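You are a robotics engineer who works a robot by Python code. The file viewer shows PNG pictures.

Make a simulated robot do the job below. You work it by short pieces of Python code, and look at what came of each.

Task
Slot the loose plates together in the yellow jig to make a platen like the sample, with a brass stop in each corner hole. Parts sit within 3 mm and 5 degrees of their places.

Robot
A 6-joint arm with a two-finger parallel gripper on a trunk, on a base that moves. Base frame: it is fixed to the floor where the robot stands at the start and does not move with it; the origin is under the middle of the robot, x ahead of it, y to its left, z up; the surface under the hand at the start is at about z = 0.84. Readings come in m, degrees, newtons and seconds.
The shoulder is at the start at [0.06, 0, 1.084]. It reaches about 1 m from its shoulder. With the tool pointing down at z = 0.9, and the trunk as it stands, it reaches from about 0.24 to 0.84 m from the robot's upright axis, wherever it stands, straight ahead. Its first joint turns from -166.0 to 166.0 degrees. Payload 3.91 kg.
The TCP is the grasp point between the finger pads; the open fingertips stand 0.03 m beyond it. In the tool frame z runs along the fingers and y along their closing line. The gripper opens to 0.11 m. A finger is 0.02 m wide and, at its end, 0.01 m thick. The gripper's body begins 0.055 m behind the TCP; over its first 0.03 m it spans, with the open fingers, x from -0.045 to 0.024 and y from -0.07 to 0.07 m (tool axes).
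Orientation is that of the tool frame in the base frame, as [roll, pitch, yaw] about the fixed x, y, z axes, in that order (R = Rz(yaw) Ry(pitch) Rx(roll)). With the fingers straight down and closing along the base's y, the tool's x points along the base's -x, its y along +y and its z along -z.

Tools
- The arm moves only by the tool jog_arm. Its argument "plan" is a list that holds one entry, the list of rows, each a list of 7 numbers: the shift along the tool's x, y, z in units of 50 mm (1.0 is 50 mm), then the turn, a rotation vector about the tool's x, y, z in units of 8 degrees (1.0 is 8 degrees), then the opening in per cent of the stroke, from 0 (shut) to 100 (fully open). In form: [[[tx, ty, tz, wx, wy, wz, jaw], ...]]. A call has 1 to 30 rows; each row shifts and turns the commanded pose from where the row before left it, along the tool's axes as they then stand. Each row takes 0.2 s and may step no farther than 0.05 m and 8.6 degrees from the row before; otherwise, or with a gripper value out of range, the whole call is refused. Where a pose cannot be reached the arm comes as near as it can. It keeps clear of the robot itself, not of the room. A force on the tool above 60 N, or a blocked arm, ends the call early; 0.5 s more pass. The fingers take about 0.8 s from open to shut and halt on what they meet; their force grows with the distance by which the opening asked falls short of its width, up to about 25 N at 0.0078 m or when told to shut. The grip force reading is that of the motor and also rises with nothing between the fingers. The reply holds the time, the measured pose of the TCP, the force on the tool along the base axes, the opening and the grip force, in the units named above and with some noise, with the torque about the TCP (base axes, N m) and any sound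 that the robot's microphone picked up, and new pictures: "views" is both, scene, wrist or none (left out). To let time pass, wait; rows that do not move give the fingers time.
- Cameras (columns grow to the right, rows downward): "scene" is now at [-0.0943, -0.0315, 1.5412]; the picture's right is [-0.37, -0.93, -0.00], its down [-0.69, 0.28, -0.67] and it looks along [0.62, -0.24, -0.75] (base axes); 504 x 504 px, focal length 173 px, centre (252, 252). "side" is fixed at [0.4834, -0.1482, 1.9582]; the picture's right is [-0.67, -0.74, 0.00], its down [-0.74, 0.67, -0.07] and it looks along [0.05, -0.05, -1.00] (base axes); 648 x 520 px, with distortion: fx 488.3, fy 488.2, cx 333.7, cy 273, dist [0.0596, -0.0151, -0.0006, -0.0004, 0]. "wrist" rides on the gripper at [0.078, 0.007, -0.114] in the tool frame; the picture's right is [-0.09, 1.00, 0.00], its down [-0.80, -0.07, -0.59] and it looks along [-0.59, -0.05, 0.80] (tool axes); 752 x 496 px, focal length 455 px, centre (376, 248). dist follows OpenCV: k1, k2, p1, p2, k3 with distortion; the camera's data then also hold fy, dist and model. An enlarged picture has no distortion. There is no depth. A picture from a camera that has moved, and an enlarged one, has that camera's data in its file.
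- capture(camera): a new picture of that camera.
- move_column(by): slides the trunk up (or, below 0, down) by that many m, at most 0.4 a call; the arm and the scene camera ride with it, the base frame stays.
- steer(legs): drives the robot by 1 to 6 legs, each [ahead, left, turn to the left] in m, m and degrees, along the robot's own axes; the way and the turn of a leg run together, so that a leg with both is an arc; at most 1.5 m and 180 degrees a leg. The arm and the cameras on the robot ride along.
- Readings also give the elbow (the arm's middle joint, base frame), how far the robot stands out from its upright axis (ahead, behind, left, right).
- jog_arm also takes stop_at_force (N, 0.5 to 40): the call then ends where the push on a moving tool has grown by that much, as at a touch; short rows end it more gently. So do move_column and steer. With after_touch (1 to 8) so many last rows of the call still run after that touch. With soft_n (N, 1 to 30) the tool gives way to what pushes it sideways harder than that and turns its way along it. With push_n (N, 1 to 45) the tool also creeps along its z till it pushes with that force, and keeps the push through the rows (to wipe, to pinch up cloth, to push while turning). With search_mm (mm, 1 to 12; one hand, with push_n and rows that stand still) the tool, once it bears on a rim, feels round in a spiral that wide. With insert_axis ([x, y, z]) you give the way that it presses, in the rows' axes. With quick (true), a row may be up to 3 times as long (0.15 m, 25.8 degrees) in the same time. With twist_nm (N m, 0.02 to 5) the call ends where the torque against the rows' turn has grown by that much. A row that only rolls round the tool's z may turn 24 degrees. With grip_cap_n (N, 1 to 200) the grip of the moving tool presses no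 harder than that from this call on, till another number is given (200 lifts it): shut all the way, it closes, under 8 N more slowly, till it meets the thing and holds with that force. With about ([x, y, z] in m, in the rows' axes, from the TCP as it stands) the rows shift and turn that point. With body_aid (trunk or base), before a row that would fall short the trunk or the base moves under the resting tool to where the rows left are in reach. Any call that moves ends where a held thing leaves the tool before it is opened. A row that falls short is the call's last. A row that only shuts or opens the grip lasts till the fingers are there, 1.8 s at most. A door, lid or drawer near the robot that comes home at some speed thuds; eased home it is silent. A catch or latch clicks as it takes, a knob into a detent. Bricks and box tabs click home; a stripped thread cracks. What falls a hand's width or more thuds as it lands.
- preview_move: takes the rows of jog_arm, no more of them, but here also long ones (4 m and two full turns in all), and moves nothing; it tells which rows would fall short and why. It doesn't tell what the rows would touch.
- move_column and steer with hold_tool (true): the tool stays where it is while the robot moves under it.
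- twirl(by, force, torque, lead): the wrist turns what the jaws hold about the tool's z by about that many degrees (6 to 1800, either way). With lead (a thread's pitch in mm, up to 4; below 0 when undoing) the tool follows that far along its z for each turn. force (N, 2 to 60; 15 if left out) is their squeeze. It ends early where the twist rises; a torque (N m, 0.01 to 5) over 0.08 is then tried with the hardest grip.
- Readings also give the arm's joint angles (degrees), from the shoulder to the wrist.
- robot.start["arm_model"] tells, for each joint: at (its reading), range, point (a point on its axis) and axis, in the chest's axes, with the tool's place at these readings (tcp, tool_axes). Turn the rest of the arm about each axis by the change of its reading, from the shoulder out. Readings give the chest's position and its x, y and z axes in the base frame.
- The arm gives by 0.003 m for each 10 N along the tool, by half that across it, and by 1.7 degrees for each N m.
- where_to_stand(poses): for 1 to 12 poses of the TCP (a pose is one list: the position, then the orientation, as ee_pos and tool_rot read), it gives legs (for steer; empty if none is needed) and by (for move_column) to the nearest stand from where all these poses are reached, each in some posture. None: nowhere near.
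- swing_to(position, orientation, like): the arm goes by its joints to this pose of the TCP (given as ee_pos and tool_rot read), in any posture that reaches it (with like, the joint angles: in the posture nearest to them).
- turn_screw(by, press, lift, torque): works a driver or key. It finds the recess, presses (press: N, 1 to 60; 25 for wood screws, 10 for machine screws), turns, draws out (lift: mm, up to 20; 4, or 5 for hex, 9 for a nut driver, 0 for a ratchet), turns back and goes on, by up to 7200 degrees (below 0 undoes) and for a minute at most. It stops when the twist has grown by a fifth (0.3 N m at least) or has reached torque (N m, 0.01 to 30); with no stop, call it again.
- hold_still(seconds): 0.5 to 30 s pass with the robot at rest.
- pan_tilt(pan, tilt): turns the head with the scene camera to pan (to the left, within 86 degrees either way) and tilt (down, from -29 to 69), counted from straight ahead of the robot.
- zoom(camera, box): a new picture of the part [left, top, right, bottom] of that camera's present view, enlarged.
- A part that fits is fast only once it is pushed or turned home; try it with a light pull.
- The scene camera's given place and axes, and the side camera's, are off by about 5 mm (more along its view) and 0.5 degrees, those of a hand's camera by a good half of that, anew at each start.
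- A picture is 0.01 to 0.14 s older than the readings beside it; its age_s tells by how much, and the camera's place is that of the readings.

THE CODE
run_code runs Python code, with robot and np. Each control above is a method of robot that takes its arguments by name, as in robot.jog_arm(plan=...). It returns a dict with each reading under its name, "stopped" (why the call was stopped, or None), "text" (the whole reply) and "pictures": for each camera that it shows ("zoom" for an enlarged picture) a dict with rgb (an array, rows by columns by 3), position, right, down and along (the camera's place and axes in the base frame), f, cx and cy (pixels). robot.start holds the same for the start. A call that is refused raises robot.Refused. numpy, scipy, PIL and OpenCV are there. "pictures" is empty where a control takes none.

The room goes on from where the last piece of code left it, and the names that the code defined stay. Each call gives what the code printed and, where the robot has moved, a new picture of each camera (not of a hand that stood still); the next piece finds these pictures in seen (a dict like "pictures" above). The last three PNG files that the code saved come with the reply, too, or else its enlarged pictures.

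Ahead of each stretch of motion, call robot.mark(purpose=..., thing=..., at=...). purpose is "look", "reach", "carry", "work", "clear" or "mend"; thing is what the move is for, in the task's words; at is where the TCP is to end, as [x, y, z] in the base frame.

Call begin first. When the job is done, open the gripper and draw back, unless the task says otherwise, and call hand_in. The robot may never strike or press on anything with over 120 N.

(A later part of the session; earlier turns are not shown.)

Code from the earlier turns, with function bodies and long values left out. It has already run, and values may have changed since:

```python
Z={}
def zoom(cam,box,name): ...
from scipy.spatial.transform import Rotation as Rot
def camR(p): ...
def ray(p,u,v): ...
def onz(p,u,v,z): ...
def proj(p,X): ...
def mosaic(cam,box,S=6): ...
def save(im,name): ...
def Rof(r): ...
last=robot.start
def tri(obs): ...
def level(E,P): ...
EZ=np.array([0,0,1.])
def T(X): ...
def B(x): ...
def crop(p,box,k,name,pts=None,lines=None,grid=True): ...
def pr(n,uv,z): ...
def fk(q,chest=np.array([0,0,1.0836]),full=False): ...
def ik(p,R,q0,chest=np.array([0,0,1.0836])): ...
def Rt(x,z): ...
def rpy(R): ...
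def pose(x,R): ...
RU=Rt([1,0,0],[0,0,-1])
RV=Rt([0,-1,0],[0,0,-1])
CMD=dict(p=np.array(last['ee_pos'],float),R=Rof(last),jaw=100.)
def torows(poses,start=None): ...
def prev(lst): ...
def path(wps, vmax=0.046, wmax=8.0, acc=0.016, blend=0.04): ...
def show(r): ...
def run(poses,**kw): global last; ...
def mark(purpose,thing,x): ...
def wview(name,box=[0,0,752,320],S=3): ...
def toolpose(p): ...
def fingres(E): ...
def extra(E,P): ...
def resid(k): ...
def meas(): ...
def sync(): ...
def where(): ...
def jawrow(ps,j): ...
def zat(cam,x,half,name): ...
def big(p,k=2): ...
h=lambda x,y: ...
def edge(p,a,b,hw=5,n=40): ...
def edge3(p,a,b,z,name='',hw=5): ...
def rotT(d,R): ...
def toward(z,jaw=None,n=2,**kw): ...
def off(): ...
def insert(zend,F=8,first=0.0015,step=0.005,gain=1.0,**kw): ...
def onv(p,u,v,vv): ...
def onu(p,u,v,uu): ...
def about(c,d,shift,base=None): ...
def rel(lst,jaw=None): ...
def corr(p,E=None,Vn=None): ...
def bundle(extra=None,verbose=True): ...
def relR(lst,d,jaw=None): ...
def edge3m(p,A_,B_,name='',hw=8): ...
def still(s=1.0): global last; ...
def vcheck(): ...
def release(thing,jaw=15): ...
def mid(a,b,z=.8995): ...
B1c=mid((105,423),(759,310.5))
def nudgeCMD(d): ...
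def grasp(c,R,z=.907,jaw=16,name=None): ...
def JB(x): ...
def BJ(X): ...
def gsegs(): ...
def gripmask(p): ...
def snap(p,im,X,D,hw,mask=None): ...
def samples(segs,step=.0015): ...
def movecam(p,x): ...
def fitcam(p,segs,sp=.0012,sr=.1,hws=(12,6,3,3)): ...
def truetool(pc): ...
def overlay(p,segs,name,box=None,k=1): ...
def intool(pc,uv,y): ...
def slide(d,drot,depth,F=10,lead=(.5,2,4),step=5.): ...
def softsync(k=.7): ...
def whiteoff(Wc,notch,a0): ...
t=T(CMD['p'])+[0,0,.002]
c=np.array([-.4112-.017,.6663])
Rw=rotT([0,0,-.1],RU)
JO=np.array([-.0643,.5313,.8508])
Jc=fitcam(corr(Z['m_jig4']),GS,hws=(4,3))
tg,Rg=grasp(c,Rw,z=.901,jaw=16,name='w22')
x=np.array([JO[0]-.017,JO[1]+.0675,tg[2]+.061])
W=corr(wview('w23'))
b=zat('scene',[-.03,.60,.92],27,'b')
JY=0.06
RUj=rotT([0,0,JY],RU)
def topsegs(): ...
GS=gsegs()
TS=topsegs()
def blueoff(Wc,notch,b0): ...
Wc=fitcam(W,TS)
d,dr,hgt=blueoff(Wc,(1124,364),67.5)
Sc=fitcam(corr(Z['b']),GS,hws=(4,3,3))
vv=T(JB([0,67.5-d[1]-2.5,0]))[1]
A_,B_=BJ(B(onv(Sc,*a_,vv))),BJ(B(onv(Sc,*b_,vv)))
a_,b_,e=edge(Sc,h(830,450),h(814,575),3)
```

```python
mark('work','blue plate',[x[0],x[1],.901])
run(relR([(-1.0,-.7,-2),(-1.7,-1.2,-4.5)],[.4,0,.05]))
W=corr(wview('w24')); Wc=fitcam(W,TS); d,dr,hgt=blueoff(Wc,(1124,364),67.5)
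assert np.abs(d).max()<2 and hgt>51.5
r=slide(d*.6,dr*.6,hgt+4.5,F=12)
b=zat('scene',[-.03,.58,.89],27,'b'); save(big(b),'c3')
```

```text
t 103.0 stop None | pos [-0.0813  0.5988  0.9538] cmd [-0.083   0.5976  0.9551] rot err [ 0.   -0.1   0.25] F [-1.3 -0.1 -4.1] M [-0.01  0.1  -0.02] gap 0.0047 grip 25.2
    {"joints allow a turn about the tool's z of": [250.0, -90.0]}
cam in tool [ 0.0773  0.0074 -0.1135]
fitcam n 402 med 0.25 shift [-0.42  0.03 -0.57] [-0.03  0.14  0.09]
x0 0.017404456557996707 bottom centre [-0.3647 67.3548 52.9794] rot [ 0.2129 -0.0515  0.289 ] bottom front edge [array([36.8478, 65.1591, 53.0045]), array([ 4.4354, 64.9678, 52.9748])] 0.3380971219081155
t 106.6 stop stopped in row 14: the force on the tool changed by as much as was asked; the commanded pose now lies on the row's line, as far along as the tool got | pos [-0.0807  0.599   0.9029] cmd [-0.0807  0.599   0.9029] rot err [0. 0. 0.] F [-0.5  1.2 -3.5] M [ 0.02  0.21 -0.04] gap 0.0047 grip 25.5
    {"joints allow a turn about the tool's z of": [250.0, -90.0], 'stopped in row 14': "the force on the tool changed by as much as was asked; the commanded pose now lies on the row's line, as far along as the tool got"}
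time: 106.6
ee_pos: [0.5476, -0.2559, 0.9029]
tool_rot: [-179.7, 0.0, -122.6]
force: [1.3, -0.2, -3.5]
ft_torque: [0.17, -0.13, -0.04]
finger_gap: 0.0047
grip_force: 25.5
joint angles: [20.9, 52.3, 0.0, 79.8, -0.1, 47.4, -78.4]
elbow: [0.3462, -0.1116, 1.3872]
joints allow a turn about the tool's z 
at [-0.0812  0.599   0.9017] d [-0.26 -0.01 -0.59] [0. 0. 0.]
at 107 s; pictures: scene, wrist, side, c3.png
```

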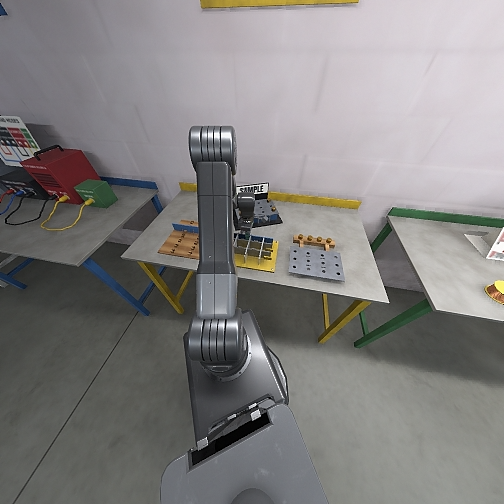

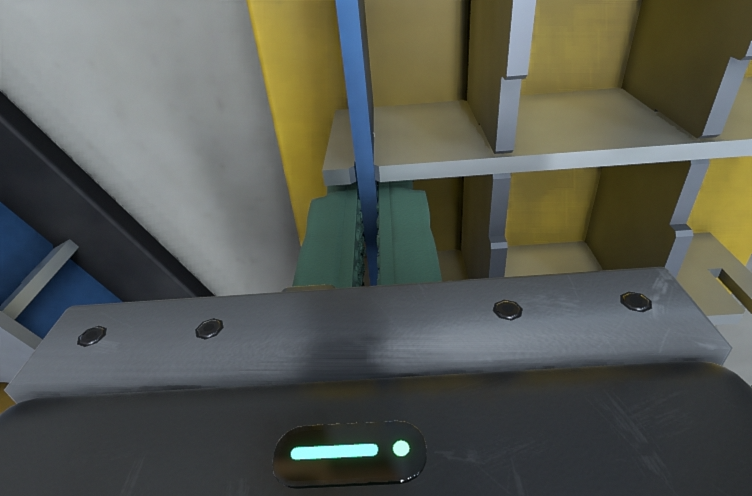

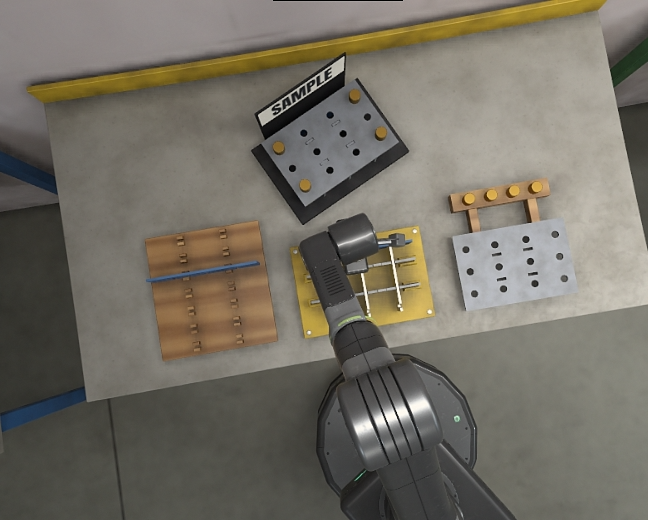

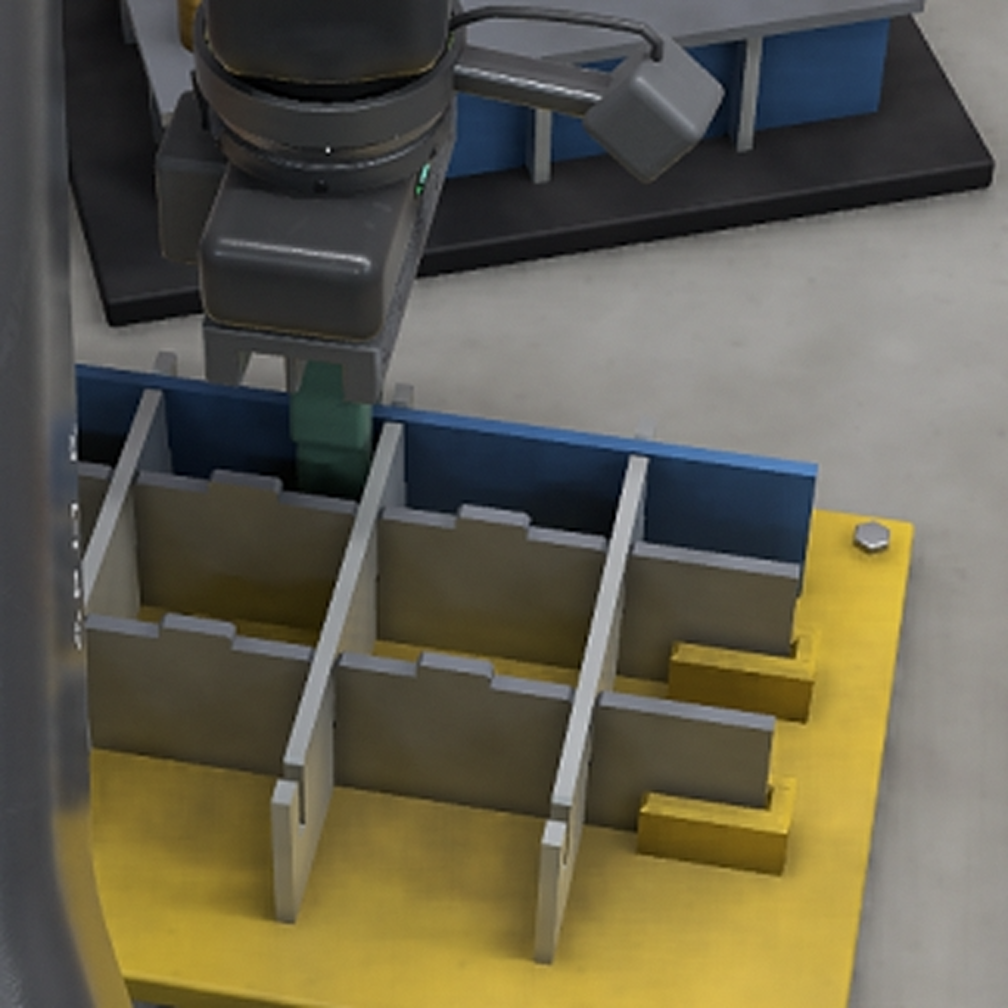

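```python
t=release('blue plate',16)
c=B1c[0][:2]-[.017,0]; Rw=rotT([0,0,B1c[1]],RU)
mark('reach','blue plate',[c[0],c[1],.900])
run(path([(t+[0,0,.066],None,16),([c[0],c[1],.968],Rw,16),([c[0],c[1],.938],Rw,16)],blend=.022,acc=.012)); tt,_=where()
assert np.abs(tt[:2]-c[:2]).max()<.004
b=zat('scene',[-.064,.54,.88],36,'b'); save(big(b),'c3')
softsync(.6)
tg,Rg=grasp(c,Rw,z=.901,jaw=16,name='w25')
x=np.array([JO[0]-.017,JO[1]-.0675,tg[2]+.060])
mark('carry','blue plate',[x[0],x[1],tg[2]+.002])
run(path([([c[0],c[1],.982],Rw,0),([x[0],x[1],.982],RUj,0),(x,RUj,0)],blend=.014,acc=.010)); where()
W=corr(wview('w26')); Wc=fitcam(W,TS); overlay(Wc,TS,'c1',(0,0,1500,860))
crop(Z['w25'],(1060,280,1180,440),6,'c2');
```

```text
t 107.3 stop None | pos [-0.0791  0.5985  0.9021] cmd [-0.081   0.599   0.9023] rot err [ 0.1   0.03 -0.06] F [-0.3  0.4 -0.3] M [0.01 0.01 0.  ] gap 0.0178 grip 0.1
    {'mean force': [1.46, 0.19, -0.87], "joints allow a turn about the tool's z of": [250.0, -90.0]}
t 111.3 stop None | pos [-0.4214  0.6124  0.935 ] cmd [-0.4237  0.6111  0.938 ] rot err [0.3  0.1  0.03] F [-0.2 -0.6 -0.9] M [-0.01  0.02 -0.03] gap 0.0178 grip 0.0
    {"joints allow a turn about the tool's z of": [220.0, -120.0]}
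at [-0.4227  0.6113  0.9351] d [ 1.05  0.24 -2.92] [ 0.19 -0.03  0.05]
t 113.3 stop None | pos [-0.4244  0.6123  0.9012] cmd [-0.4237  0.6111  0.901 ] rot err [ 0.2  -0.1   0.03] F [ 0.  -1.3 -0.6] M [-0.06  0.01 -0.01] gap 0.0047 grip 25.0
    {"joints allow a turn about the tool's z of": [220.0, -120.0]}
at [-0.425   0.6103  0.903 ] d [-1.29 -0.75  1.97] [ 0.01 -0.1  -0.04]
cam in tool [ 0.0771  0.0089 -0.1155]
t 117.2 stop None | pos [-0.0828  0.4631  0.9636] cmd [-0.0813  0.4638  0.963 ] rot err [ 0.   -0.1   0.06] F [-0.2 -0.1 -3.7] M [-0.01  0.08 -0.04] gap 0.0049 grip 24.9
    {"joints allow a turn about the tool's z of": [240.0, -90.0]}
at [-0.0837  0.4625  0.9628] d [-2.36 -1.27 -0.19] [-0.11 -0.08  0.06]
cam in tool [ 0.0769  0.0076 -0.1129]
fitcam n 388 med 0.42 shift [1.34 0.66 0.59] [-0.08  0.05  0.11]
at 117 s; pictures: scene, wrist, side, c3.png, c1.png, c2.png
```

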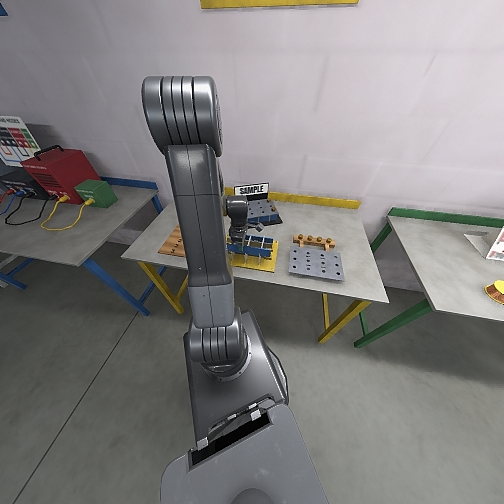

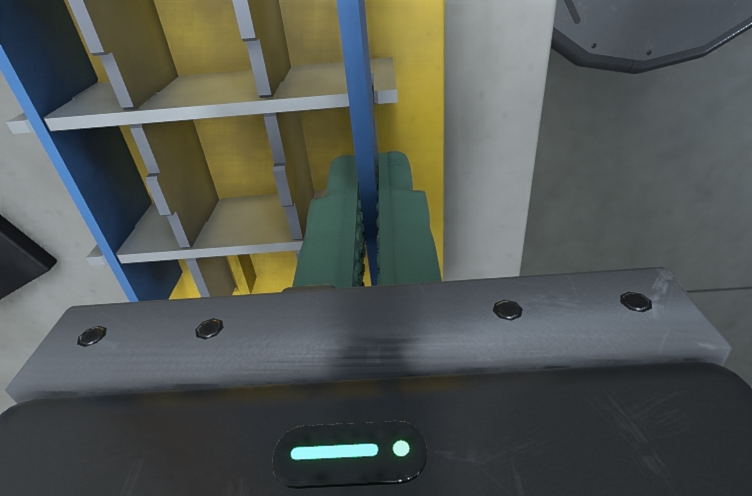

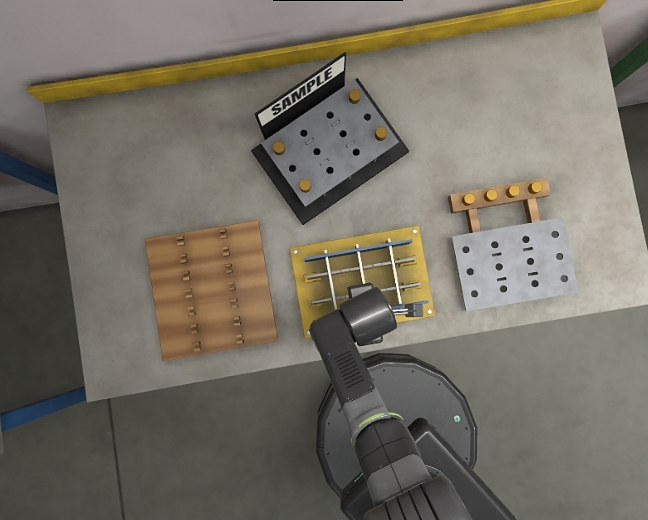

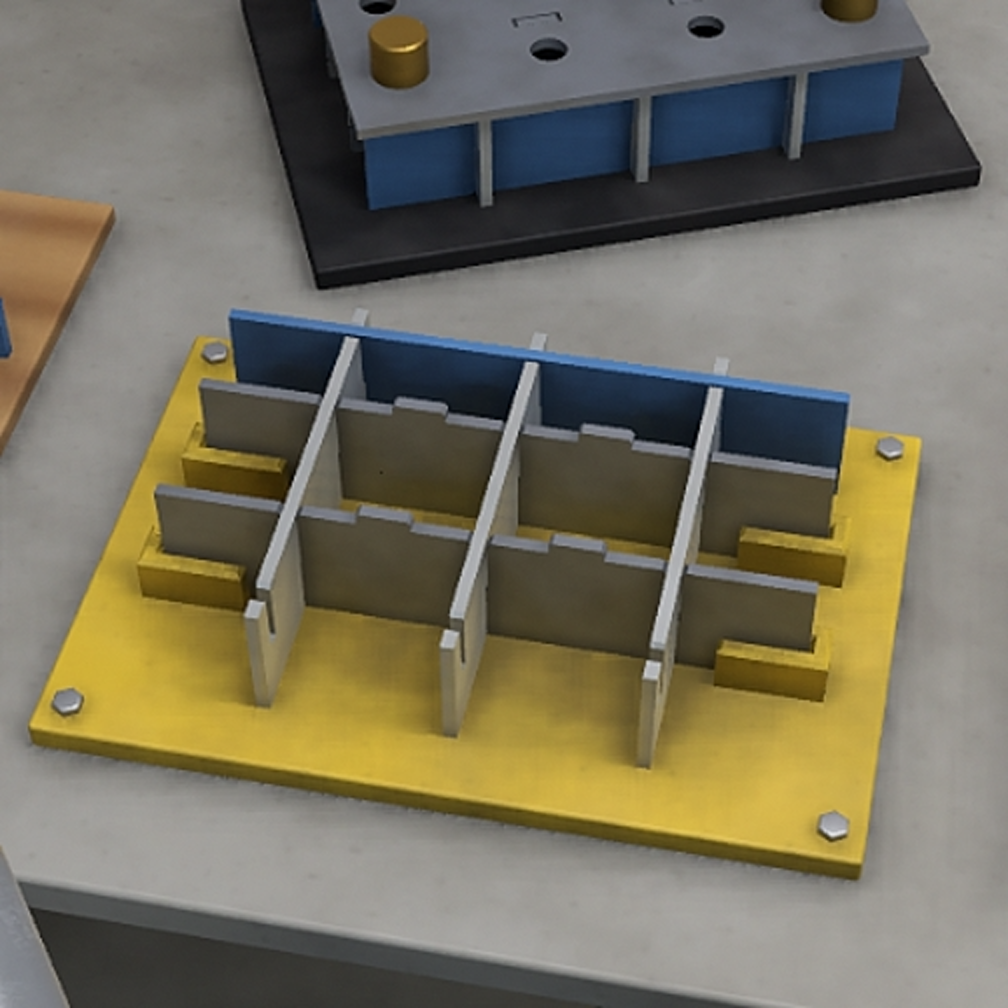

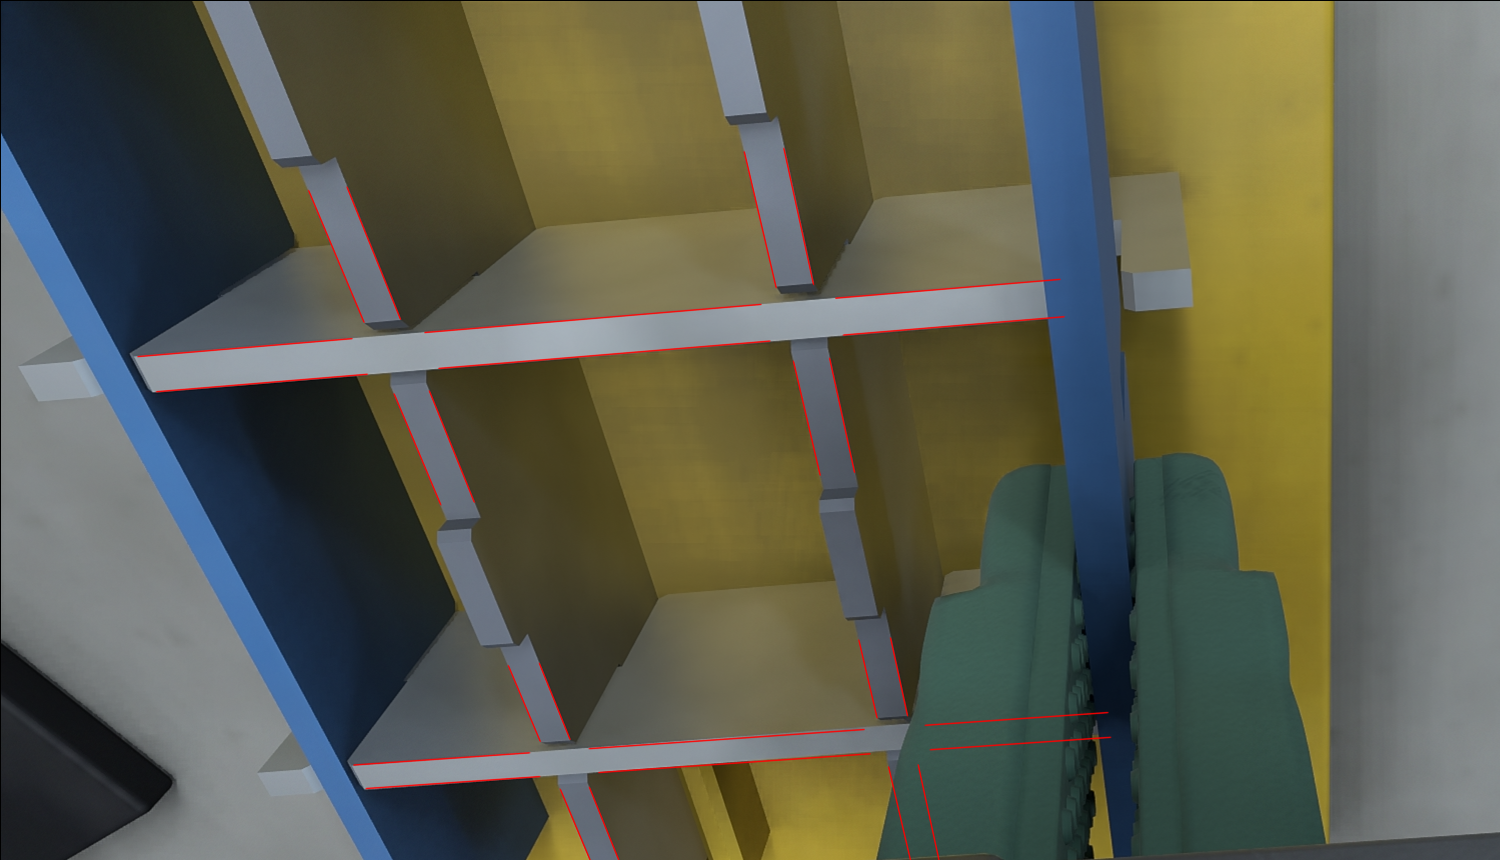

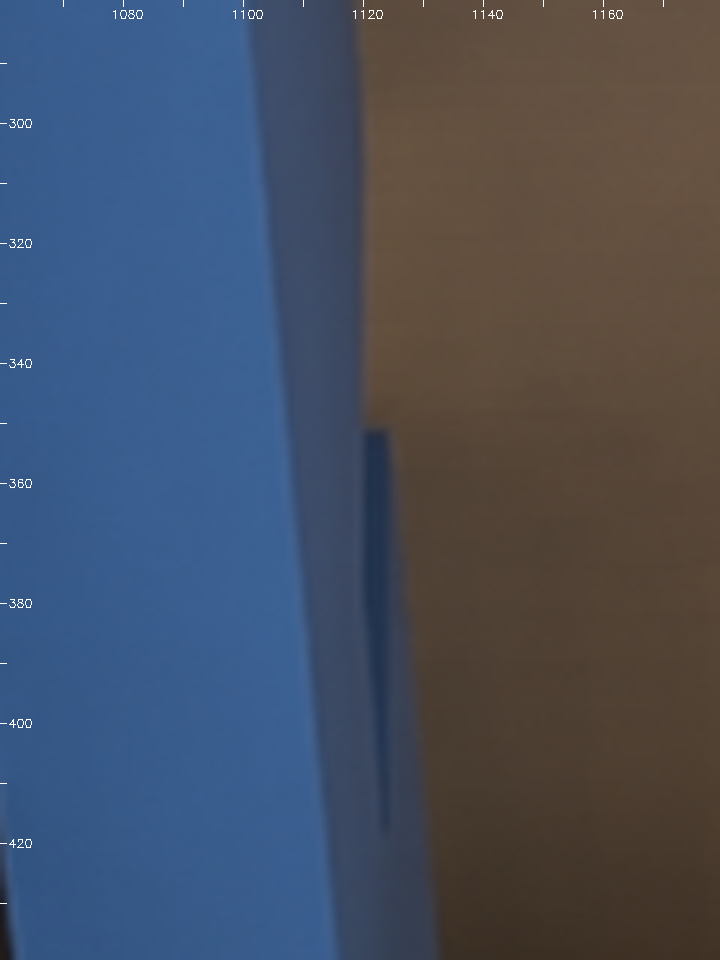

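```python
tg=tg.copy(); tg[2]=.9024
d,dr,hgt=blueoff(Wc,(1124,351),-67.6); d[0]+=.2
assert np.abs(d).max()<3 and hgt>56
mark('work','blue plate',[x[0],x[1],.904])
run(relR([(d[0]*.4,d[1]*.4,-(hgt-53.7)/2),(d[0]*.6,d[1]*.6,-(hgt-53.7))],dr*.6))
W=corr(wview('w27')); Wc=fitcam(W,TS); d,dr,hgt=blueoff(Wc,(1124,351),-67.6); d[0]+=.2
assert np.abs(d).max()<2 and hgt>51.5
r=slide(d*.6,dr*.6,hgt+4.5,F=12)
b=zat('scene',[-.03,.50,.89],29,'b'); save(big(b),'c3')
```

```text
x0 0.01766589306402418 bottom centre [ -0.5101 -68.5387  59.5405] rot [-0.1982 -0.0281  0.163 ] bottom front edge [array([ 35.9014, -70.7941,  59.5662]), array([  2.7606, -70.9096,  59.5503])] 0.19980591179487414
t 117.9 stop None | pos [-0.08    0.4652  0.9585] cmd [-0.0807  0.4644  0.9571] rot err [-0.12  0.08  0.26] F [ 0.1 -0.3 -4.5] M [-0.02  0.11 -0.01] gap 0.0049 grip 24.8
    {"joints allow a turn about the tool's z of": [240.0, -90.0]}
cam in tool [ 0.0746  0.008  -0.114 ]
fitcam n 376 med 0.43 shift [ 2.04  0.21 -0.68] [-0.13 -0.02  0.15]
x0 0.01766589306402414 bottom centre [  0.9807 -67.3368  54.0934] rot [-0.2241  0.0049  0.1887] bottom front edge [array([ 37.3932, -69.5759,  54.0991]), array([  4.2525, -69.7081,  54.1024])] 0.22867459532465845
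t 121.2 stop None | pos [-0.08    0.4638  0.904 ] cmd [-0.081   0.4642  0.8985] rot err [ 0.05 -0.11  0.17] F [-1.2  0.5  7.8] M [0.01 0.1  0.2 ] gap 0.0049 grip 25.2
    {"joints allow a turn about the tool's z of": [240.0, -100.0]}
at [-0.0807  0.4647  0.9027] d [0.31 0.45 4.19] [-0.14 -0.08  0.1 ]
at 121 s; pictures: scene, wrist, side, c3.png
```

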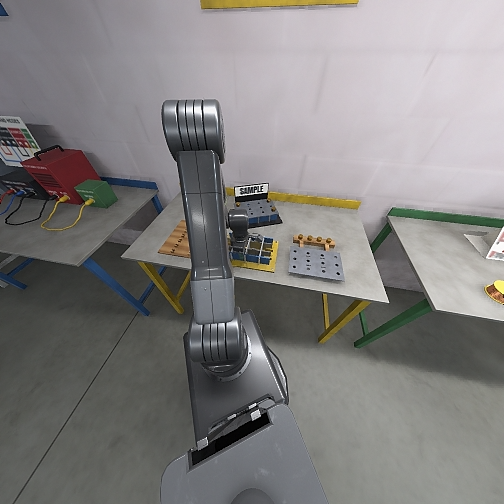

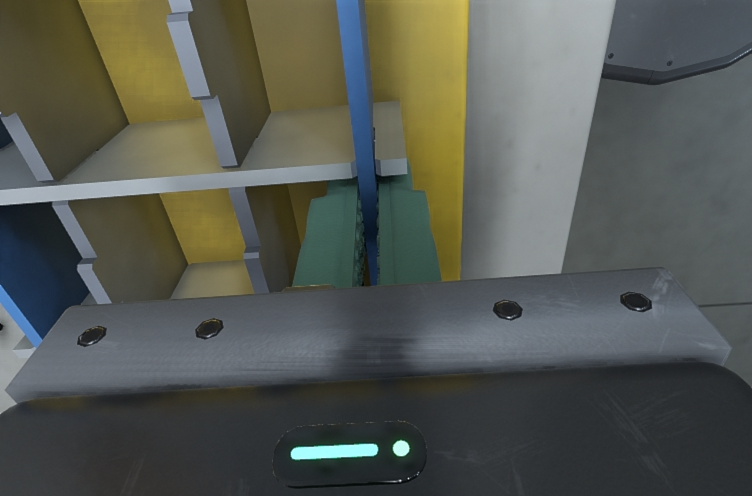

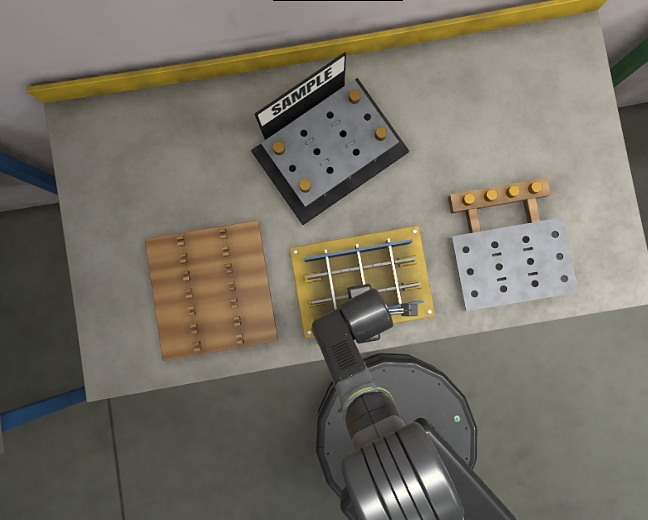

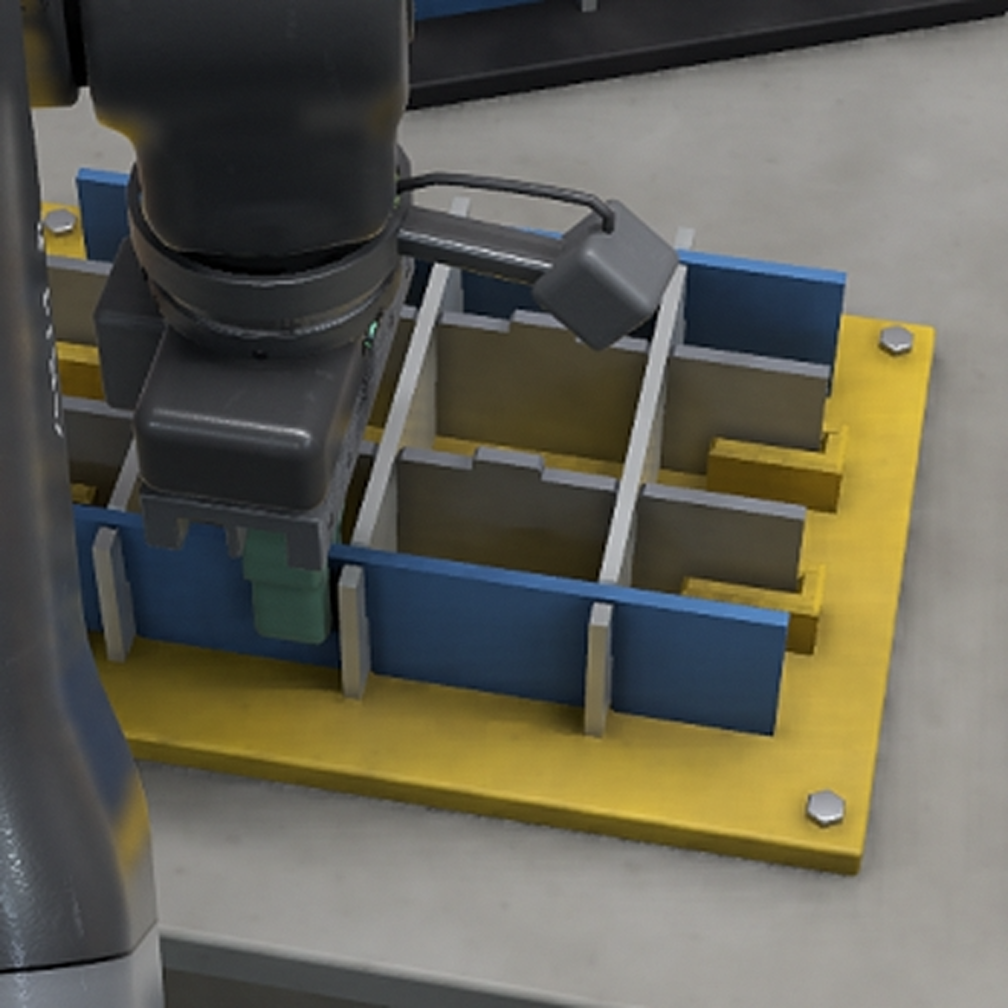

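```python
Wc=corr(Z['w27'])
for uv in [(72*3,306*3),(665*3,268*3)]:
    o,d=intool(Wc,uv,0); print('rail corner',o+d*(-.055-o[2])/d[2], o+d*(.022-o[0])/d[0])
Pt=corr(Z['m_top2'])
for a_,b_,n in [([.155,.4268,.868],[.395,.427,.868],'front'),([.155,.5965,.868],[.395,.597,.868],'back'),([.4007,.43,.868],[.4006,.59,.868],'right'),([.1507,.43,.868],[.1506,.59,.868],'left')]: edge3m(Pt,a_,b_,n,3)
Wc=fitcam(corr(Z['w27']),TS)
edge3m(Wc,[-.03,.372,.839],[-.17,.372,.839],'table edge (wrist)',25)
A=corr(zat('side',[.27,.42,.84],75,'a')); edge3m(A,[.17,.372,.839],[.38,.372,.839],'table edge (side)',6); save(big(A),'c1')
b=zat('scene',[.276,.48,.86],34,'b'); save(big(b),'c2')
RH=rotT([0,0,.08],Rt([1,0,0],[0,1,0]))
qa=ik(B([-.081,.464,.965]),RUj,last['joint angles'])[0]; qb=ik(B([.2757,.378,1.02]),RH,[88,50,0,120,-56,-85,-85]); print(qa,qb)
for s in np.linspace(0,1,11):
    p_,R_,pts=fk(qa+(qb[0]-qa)*s,full=True); print(round(s,1),T(p_),T(p_+R_@[0,0,.03]),T(R_[:,2]).round(2))
print(ik(B([.2757,.422,.866]),RH,qb[0],np.array([0,0,.9336])),ik(B([-.064,.41,.903]),RH,[5,40,0,136,27,-86,-90],np.array([0,0,.9336])))
```

```text
rail corner [ 0.0226 -0.055  -0.055 ] [ 0.022  -0.0557 -0.0543]
rail corner [ 0.0225  0.0554 -0.055 ] [ 0.022   0.0559 -0.0544]
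front [0.155  0.4272] [0.395  0.4275] yaw 0.08 fit 0.03
back [0.155  0.5973] [0.395  0.5976] yaw 0.08 fit 0.02
right [0.4006 0.43  ] [0.4004 0.59  ] yaw 0.06 fit 0.06
left [0.1505 0.43  ] [0.1504 0.59  ] yaw 0.06 fit 0.03
fitcam n 376 med 0.43 shift [ 2.04  0.21 -0.68] [-0.13 -0.02  0.15]
table edge (wrist) [-0.03    0.3718] [-0.1702  0.3714] yaw 0.17 fit 0.06
table edge (side) [0.17   0.3733] [0.38   0.3737] yaw 0.11 fit 0.04
[ 17.2  34.5   0.  102.3   0.1  43.2 -74.6] (array([ 95.9,  53.5,   0. , 125.3, -63.3, -89.4, -88.9]), 0.0)
0.0 [-0.081   0.4643  0.965 ] [-0.081   0.4643  0.935 ] [-0.  0. -1.]
0.1 [-0.0167  0.4968  0.951 ] [-0.0157  0.5018  0.9215] [ 0.03  0.17 -0.99]
0.2 [0.045  0.5177 0.9425] [0.0469 0.5272 0.9141] [ 0.06  0.32 -0.95]
0.3 [0.101  0.5276 0.9383] [0.1035 0.5412 0.9117] [ 0.08  0.45 -0.89]
0.4 [0.1492 0.5276 0.9376] [0.1519 0.5448 0.9132] [ 0.09  0.57 -0.81]
0.5 [0.1886 0.5189 0.9403] [0.1909 0.5394 0.9185] [ 0.08  0.68 -0.72]
0.6 [0.2191 0.5027 0.9465] [0.2207 0.5261 0.9279] [ 0.05  0.78 -0.62]
0.7 [0.2415 0.48   0.9571] [0.2423 0.506  0.9422] [ 0.03  0.87 -0.5 ]
0.8 [0.2571 0.4517 0.9727] [0.2571 0.4797 0.9621] [ 0.    0.94 -0.35]
0.9 [0.2678 0.4178 0.9938] [0.2675 0.4473 0.9882] [-0.01  0.98 -0.19]
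1.0 [0.2755 0.3782 1.0202] [0.2754 0.4082 1.0202] [-0.  1. -0.]
(array([ 88.3,  54.4,   0. , 121.6, -55.7, -87.7, -86.6]), 0.0) (array([   1.2,   52.5,    0. ,  140.3,   32.1, -100.9,  -83.2]), 0.0)
at 121 s; pictures: c1.png, c2.png
```

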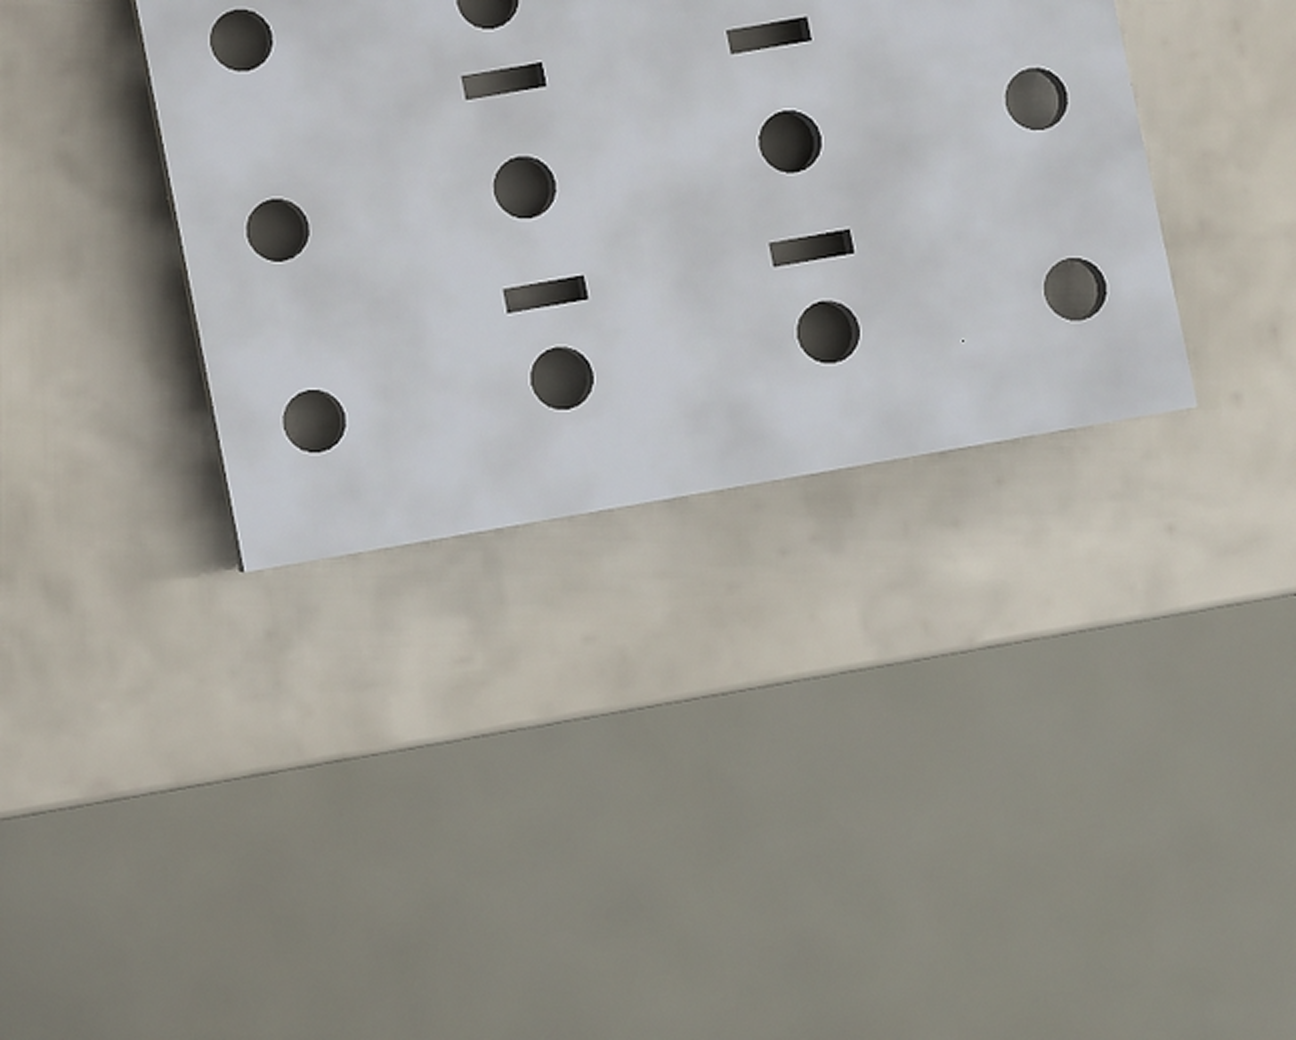

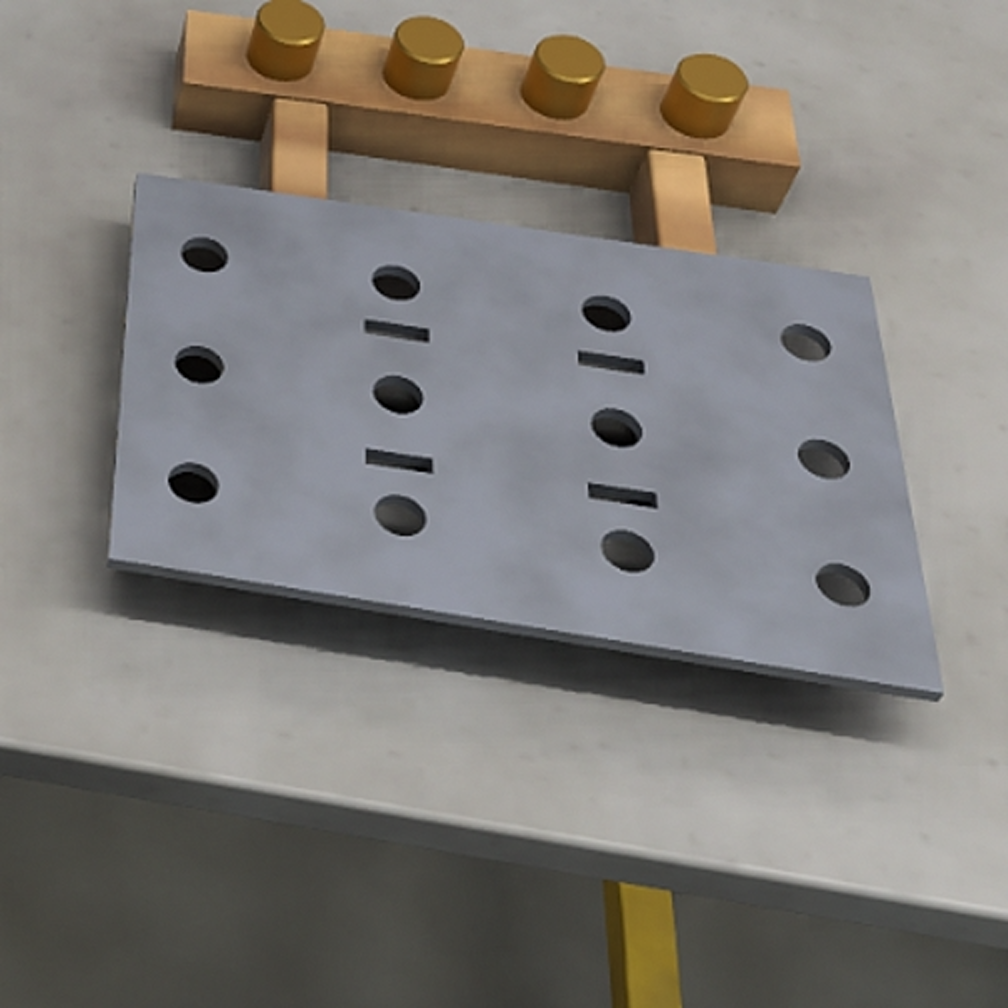

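```python
t=T(CMD['p'])+[0,0,.0035]; mark('clear','blue plate',[-.06,.455,1.02]); run(rel([(0,0,3.5)],13))
run(path([(t+[0,0,.06],None,13),([-.06,.455,1.02],None,13)],blend=.015,acc=.012))
x=np.array([.2755,.378,1.022])
mark('reach','top plate',[.2755,.423,.866])
last=robot.swing_to(position=[float(a) for a in B(x)],orientation=[float(a) for a in rpy(RH)],like=[float(a) for a in qb[0]])
CMD.update(p=B(x),R=RH); show(last); where(); print(last['joint angles'],last['chest position'])
Z['m_jig5']=mosaic('side',[280,215,445,345]); Z['m_jig5']['cam']='side'; save(Z['m_jig5'],'c1')
b=zat('scene',[-.064,.53,.88],36,'b'); save(big(b),'c2')
```

```text
t 121.9 stop None | pos [-0.0822  0.4623  0.9041] cmd [-0.081   0.4642  0.902 ] rot err [-0.05 -0.11  0.07] F [ 0.3 -0.4 -0.7] M [-0.01 -0.02  0.03] gap 0.0139 grip 0.0
    {"joints allow a turn about the tool's z of": [240.0, -100.0]}
t 123.9 stop None | pos [-0.0606  0.4556  1.0225] cmd [-0.06   0.455  1.02 ] rot err [-0.05 -0.11  0.07] F [-0.2  0.5 -0.2] M [-0.02  0.02  0.04] gap 0.0139 grip 0.0
    {"joints allow a turn about the tool's z of": [250.0, -90.0]}
t 128.0 stop None | pos [0.2743 0.3787 1.0204] cmd [0.2755 0.378  1.022 ] rot err [-0.1   0.3   0.04] F [ 0.3 -0.1 -0.5] M [-0.03  0.01  0.03] gap 0.0139 grip 0.1
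at [0.2752 0.3794 1.0225] d [-0.3   1.39  0.46] [-0.15  0.42  0.1 ]
[96.0, 53.1, 0.0, 125.8, -63.5, -89.5, -88.8] [-0.0007, -0.0014, 1.0842]
at 128 s; pictures: scene, wrist, side, c1.png, c2.png
```

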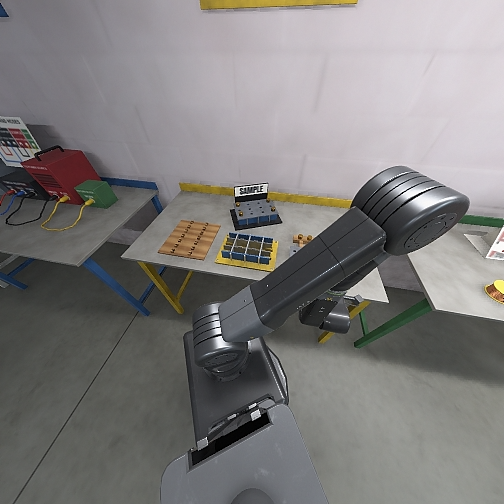

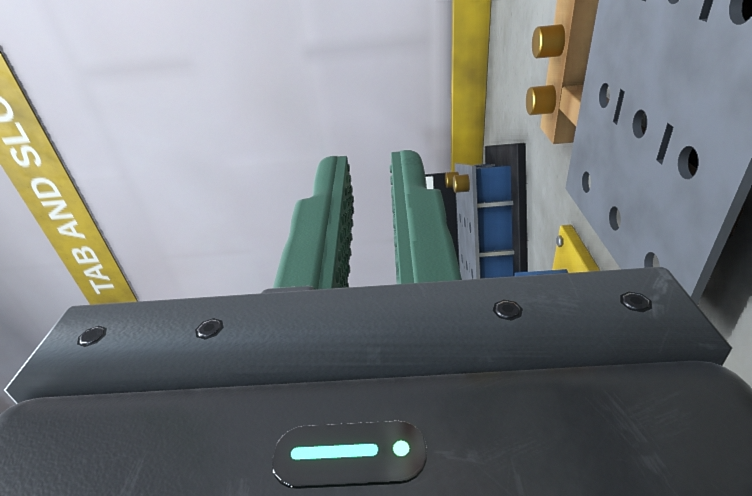

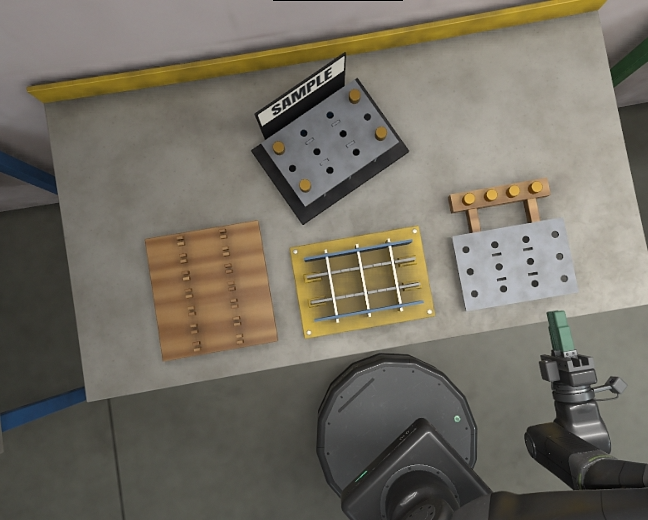

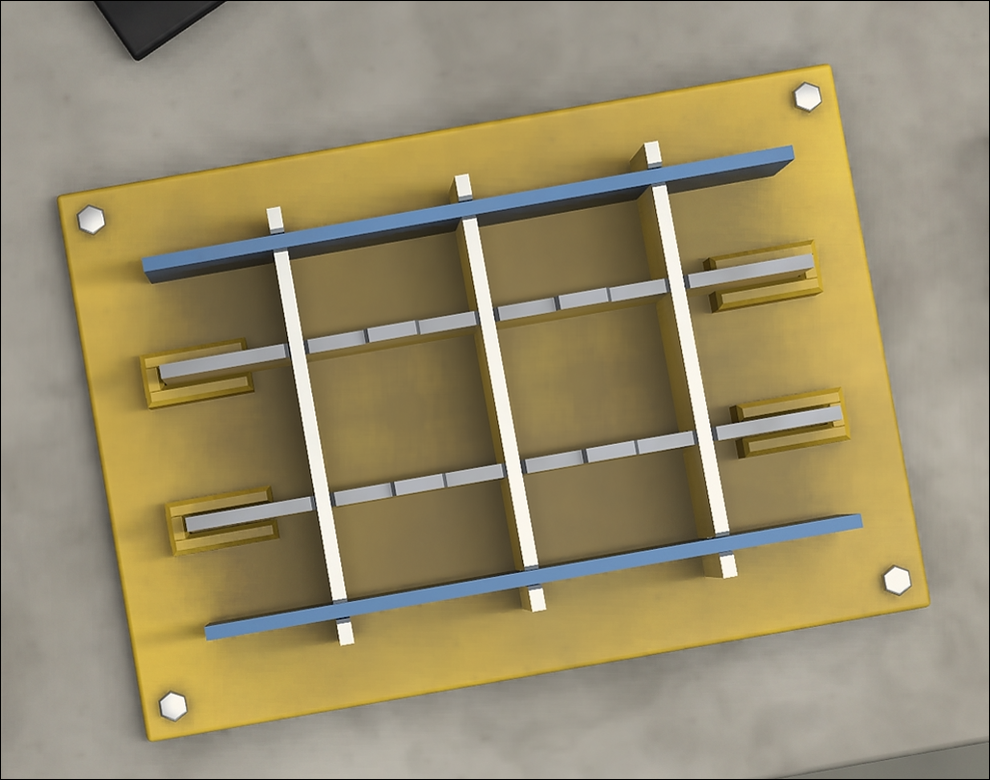

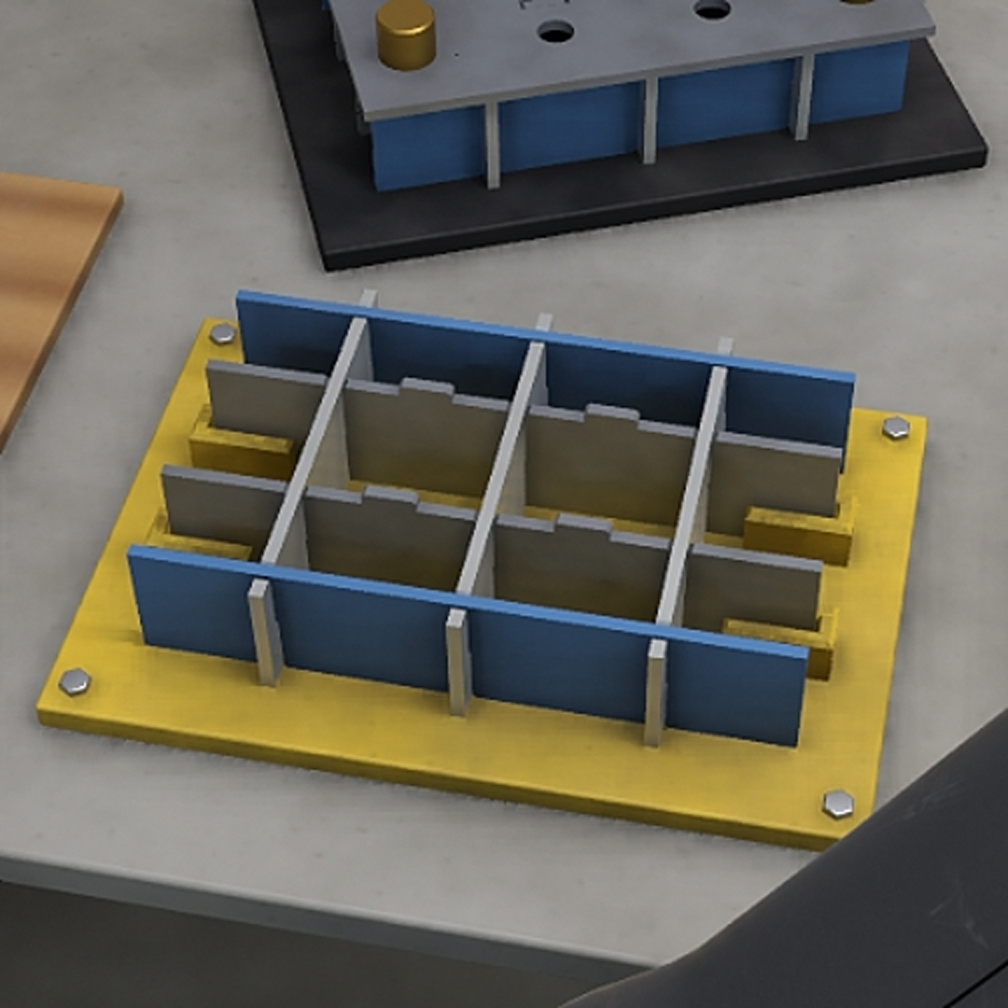

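```python
mark('reach','top plate',[.258,.423,.866])
last=robot.move_column(by=-0.155); CMD['p']=CMD['p']-EZ*.155; show(last); where(); print(last['joint angles'],last['chest position'])
W=corr(wview('w28')); save(np.ascontiguousarray(np.rot90(W['rgb'][:,600:1900],-1)),'c1')
print(prev([([.258,.423,.866],RH),([.258,.42,.93],RH),([.10,.42,.93],RH),([-.082,.428,.93],RH),([-.082,.428,.907],RH),([-.082,.395,.907],RH),([-.082,.43,.902],RH),([-.082,.405,.902],RH),([-.082,.405,1.0],RH)]))
```

```text
t 130.5 stop None | pos [0.2764 0.3785 0.8683] cmd [0.2755 0.378  0.867 ] rot err [-0.1   0.3   0.04] F [-0.1  0.  -0.5] M [-0.02 -0.01 -0.01] gap 0.0139 grip 0.1
at [0.2756 0.378  0.8683] d [ 0.08 -0.02  1.3 ] [-0.2   0.36  0.08]
[96.0, 53.1, 0.0, 125.8, -63.4, -89.4, -88.8] [-0.0016, -0.0016, 0.9286]
cam in tool [ 0.077   0.0071 -0.1141]
would fall short: row 4, 5, 6, 7, 8, 9 (row 4: the arm would meet the robot's body; short by 0.174 m and 0.0 degrees; another posture of the arm reaches the last pose; with body_aid the robot looks for a place from which the rows are in reach)
at 130 s; pictures: scene, wrist, side, c1.png
```

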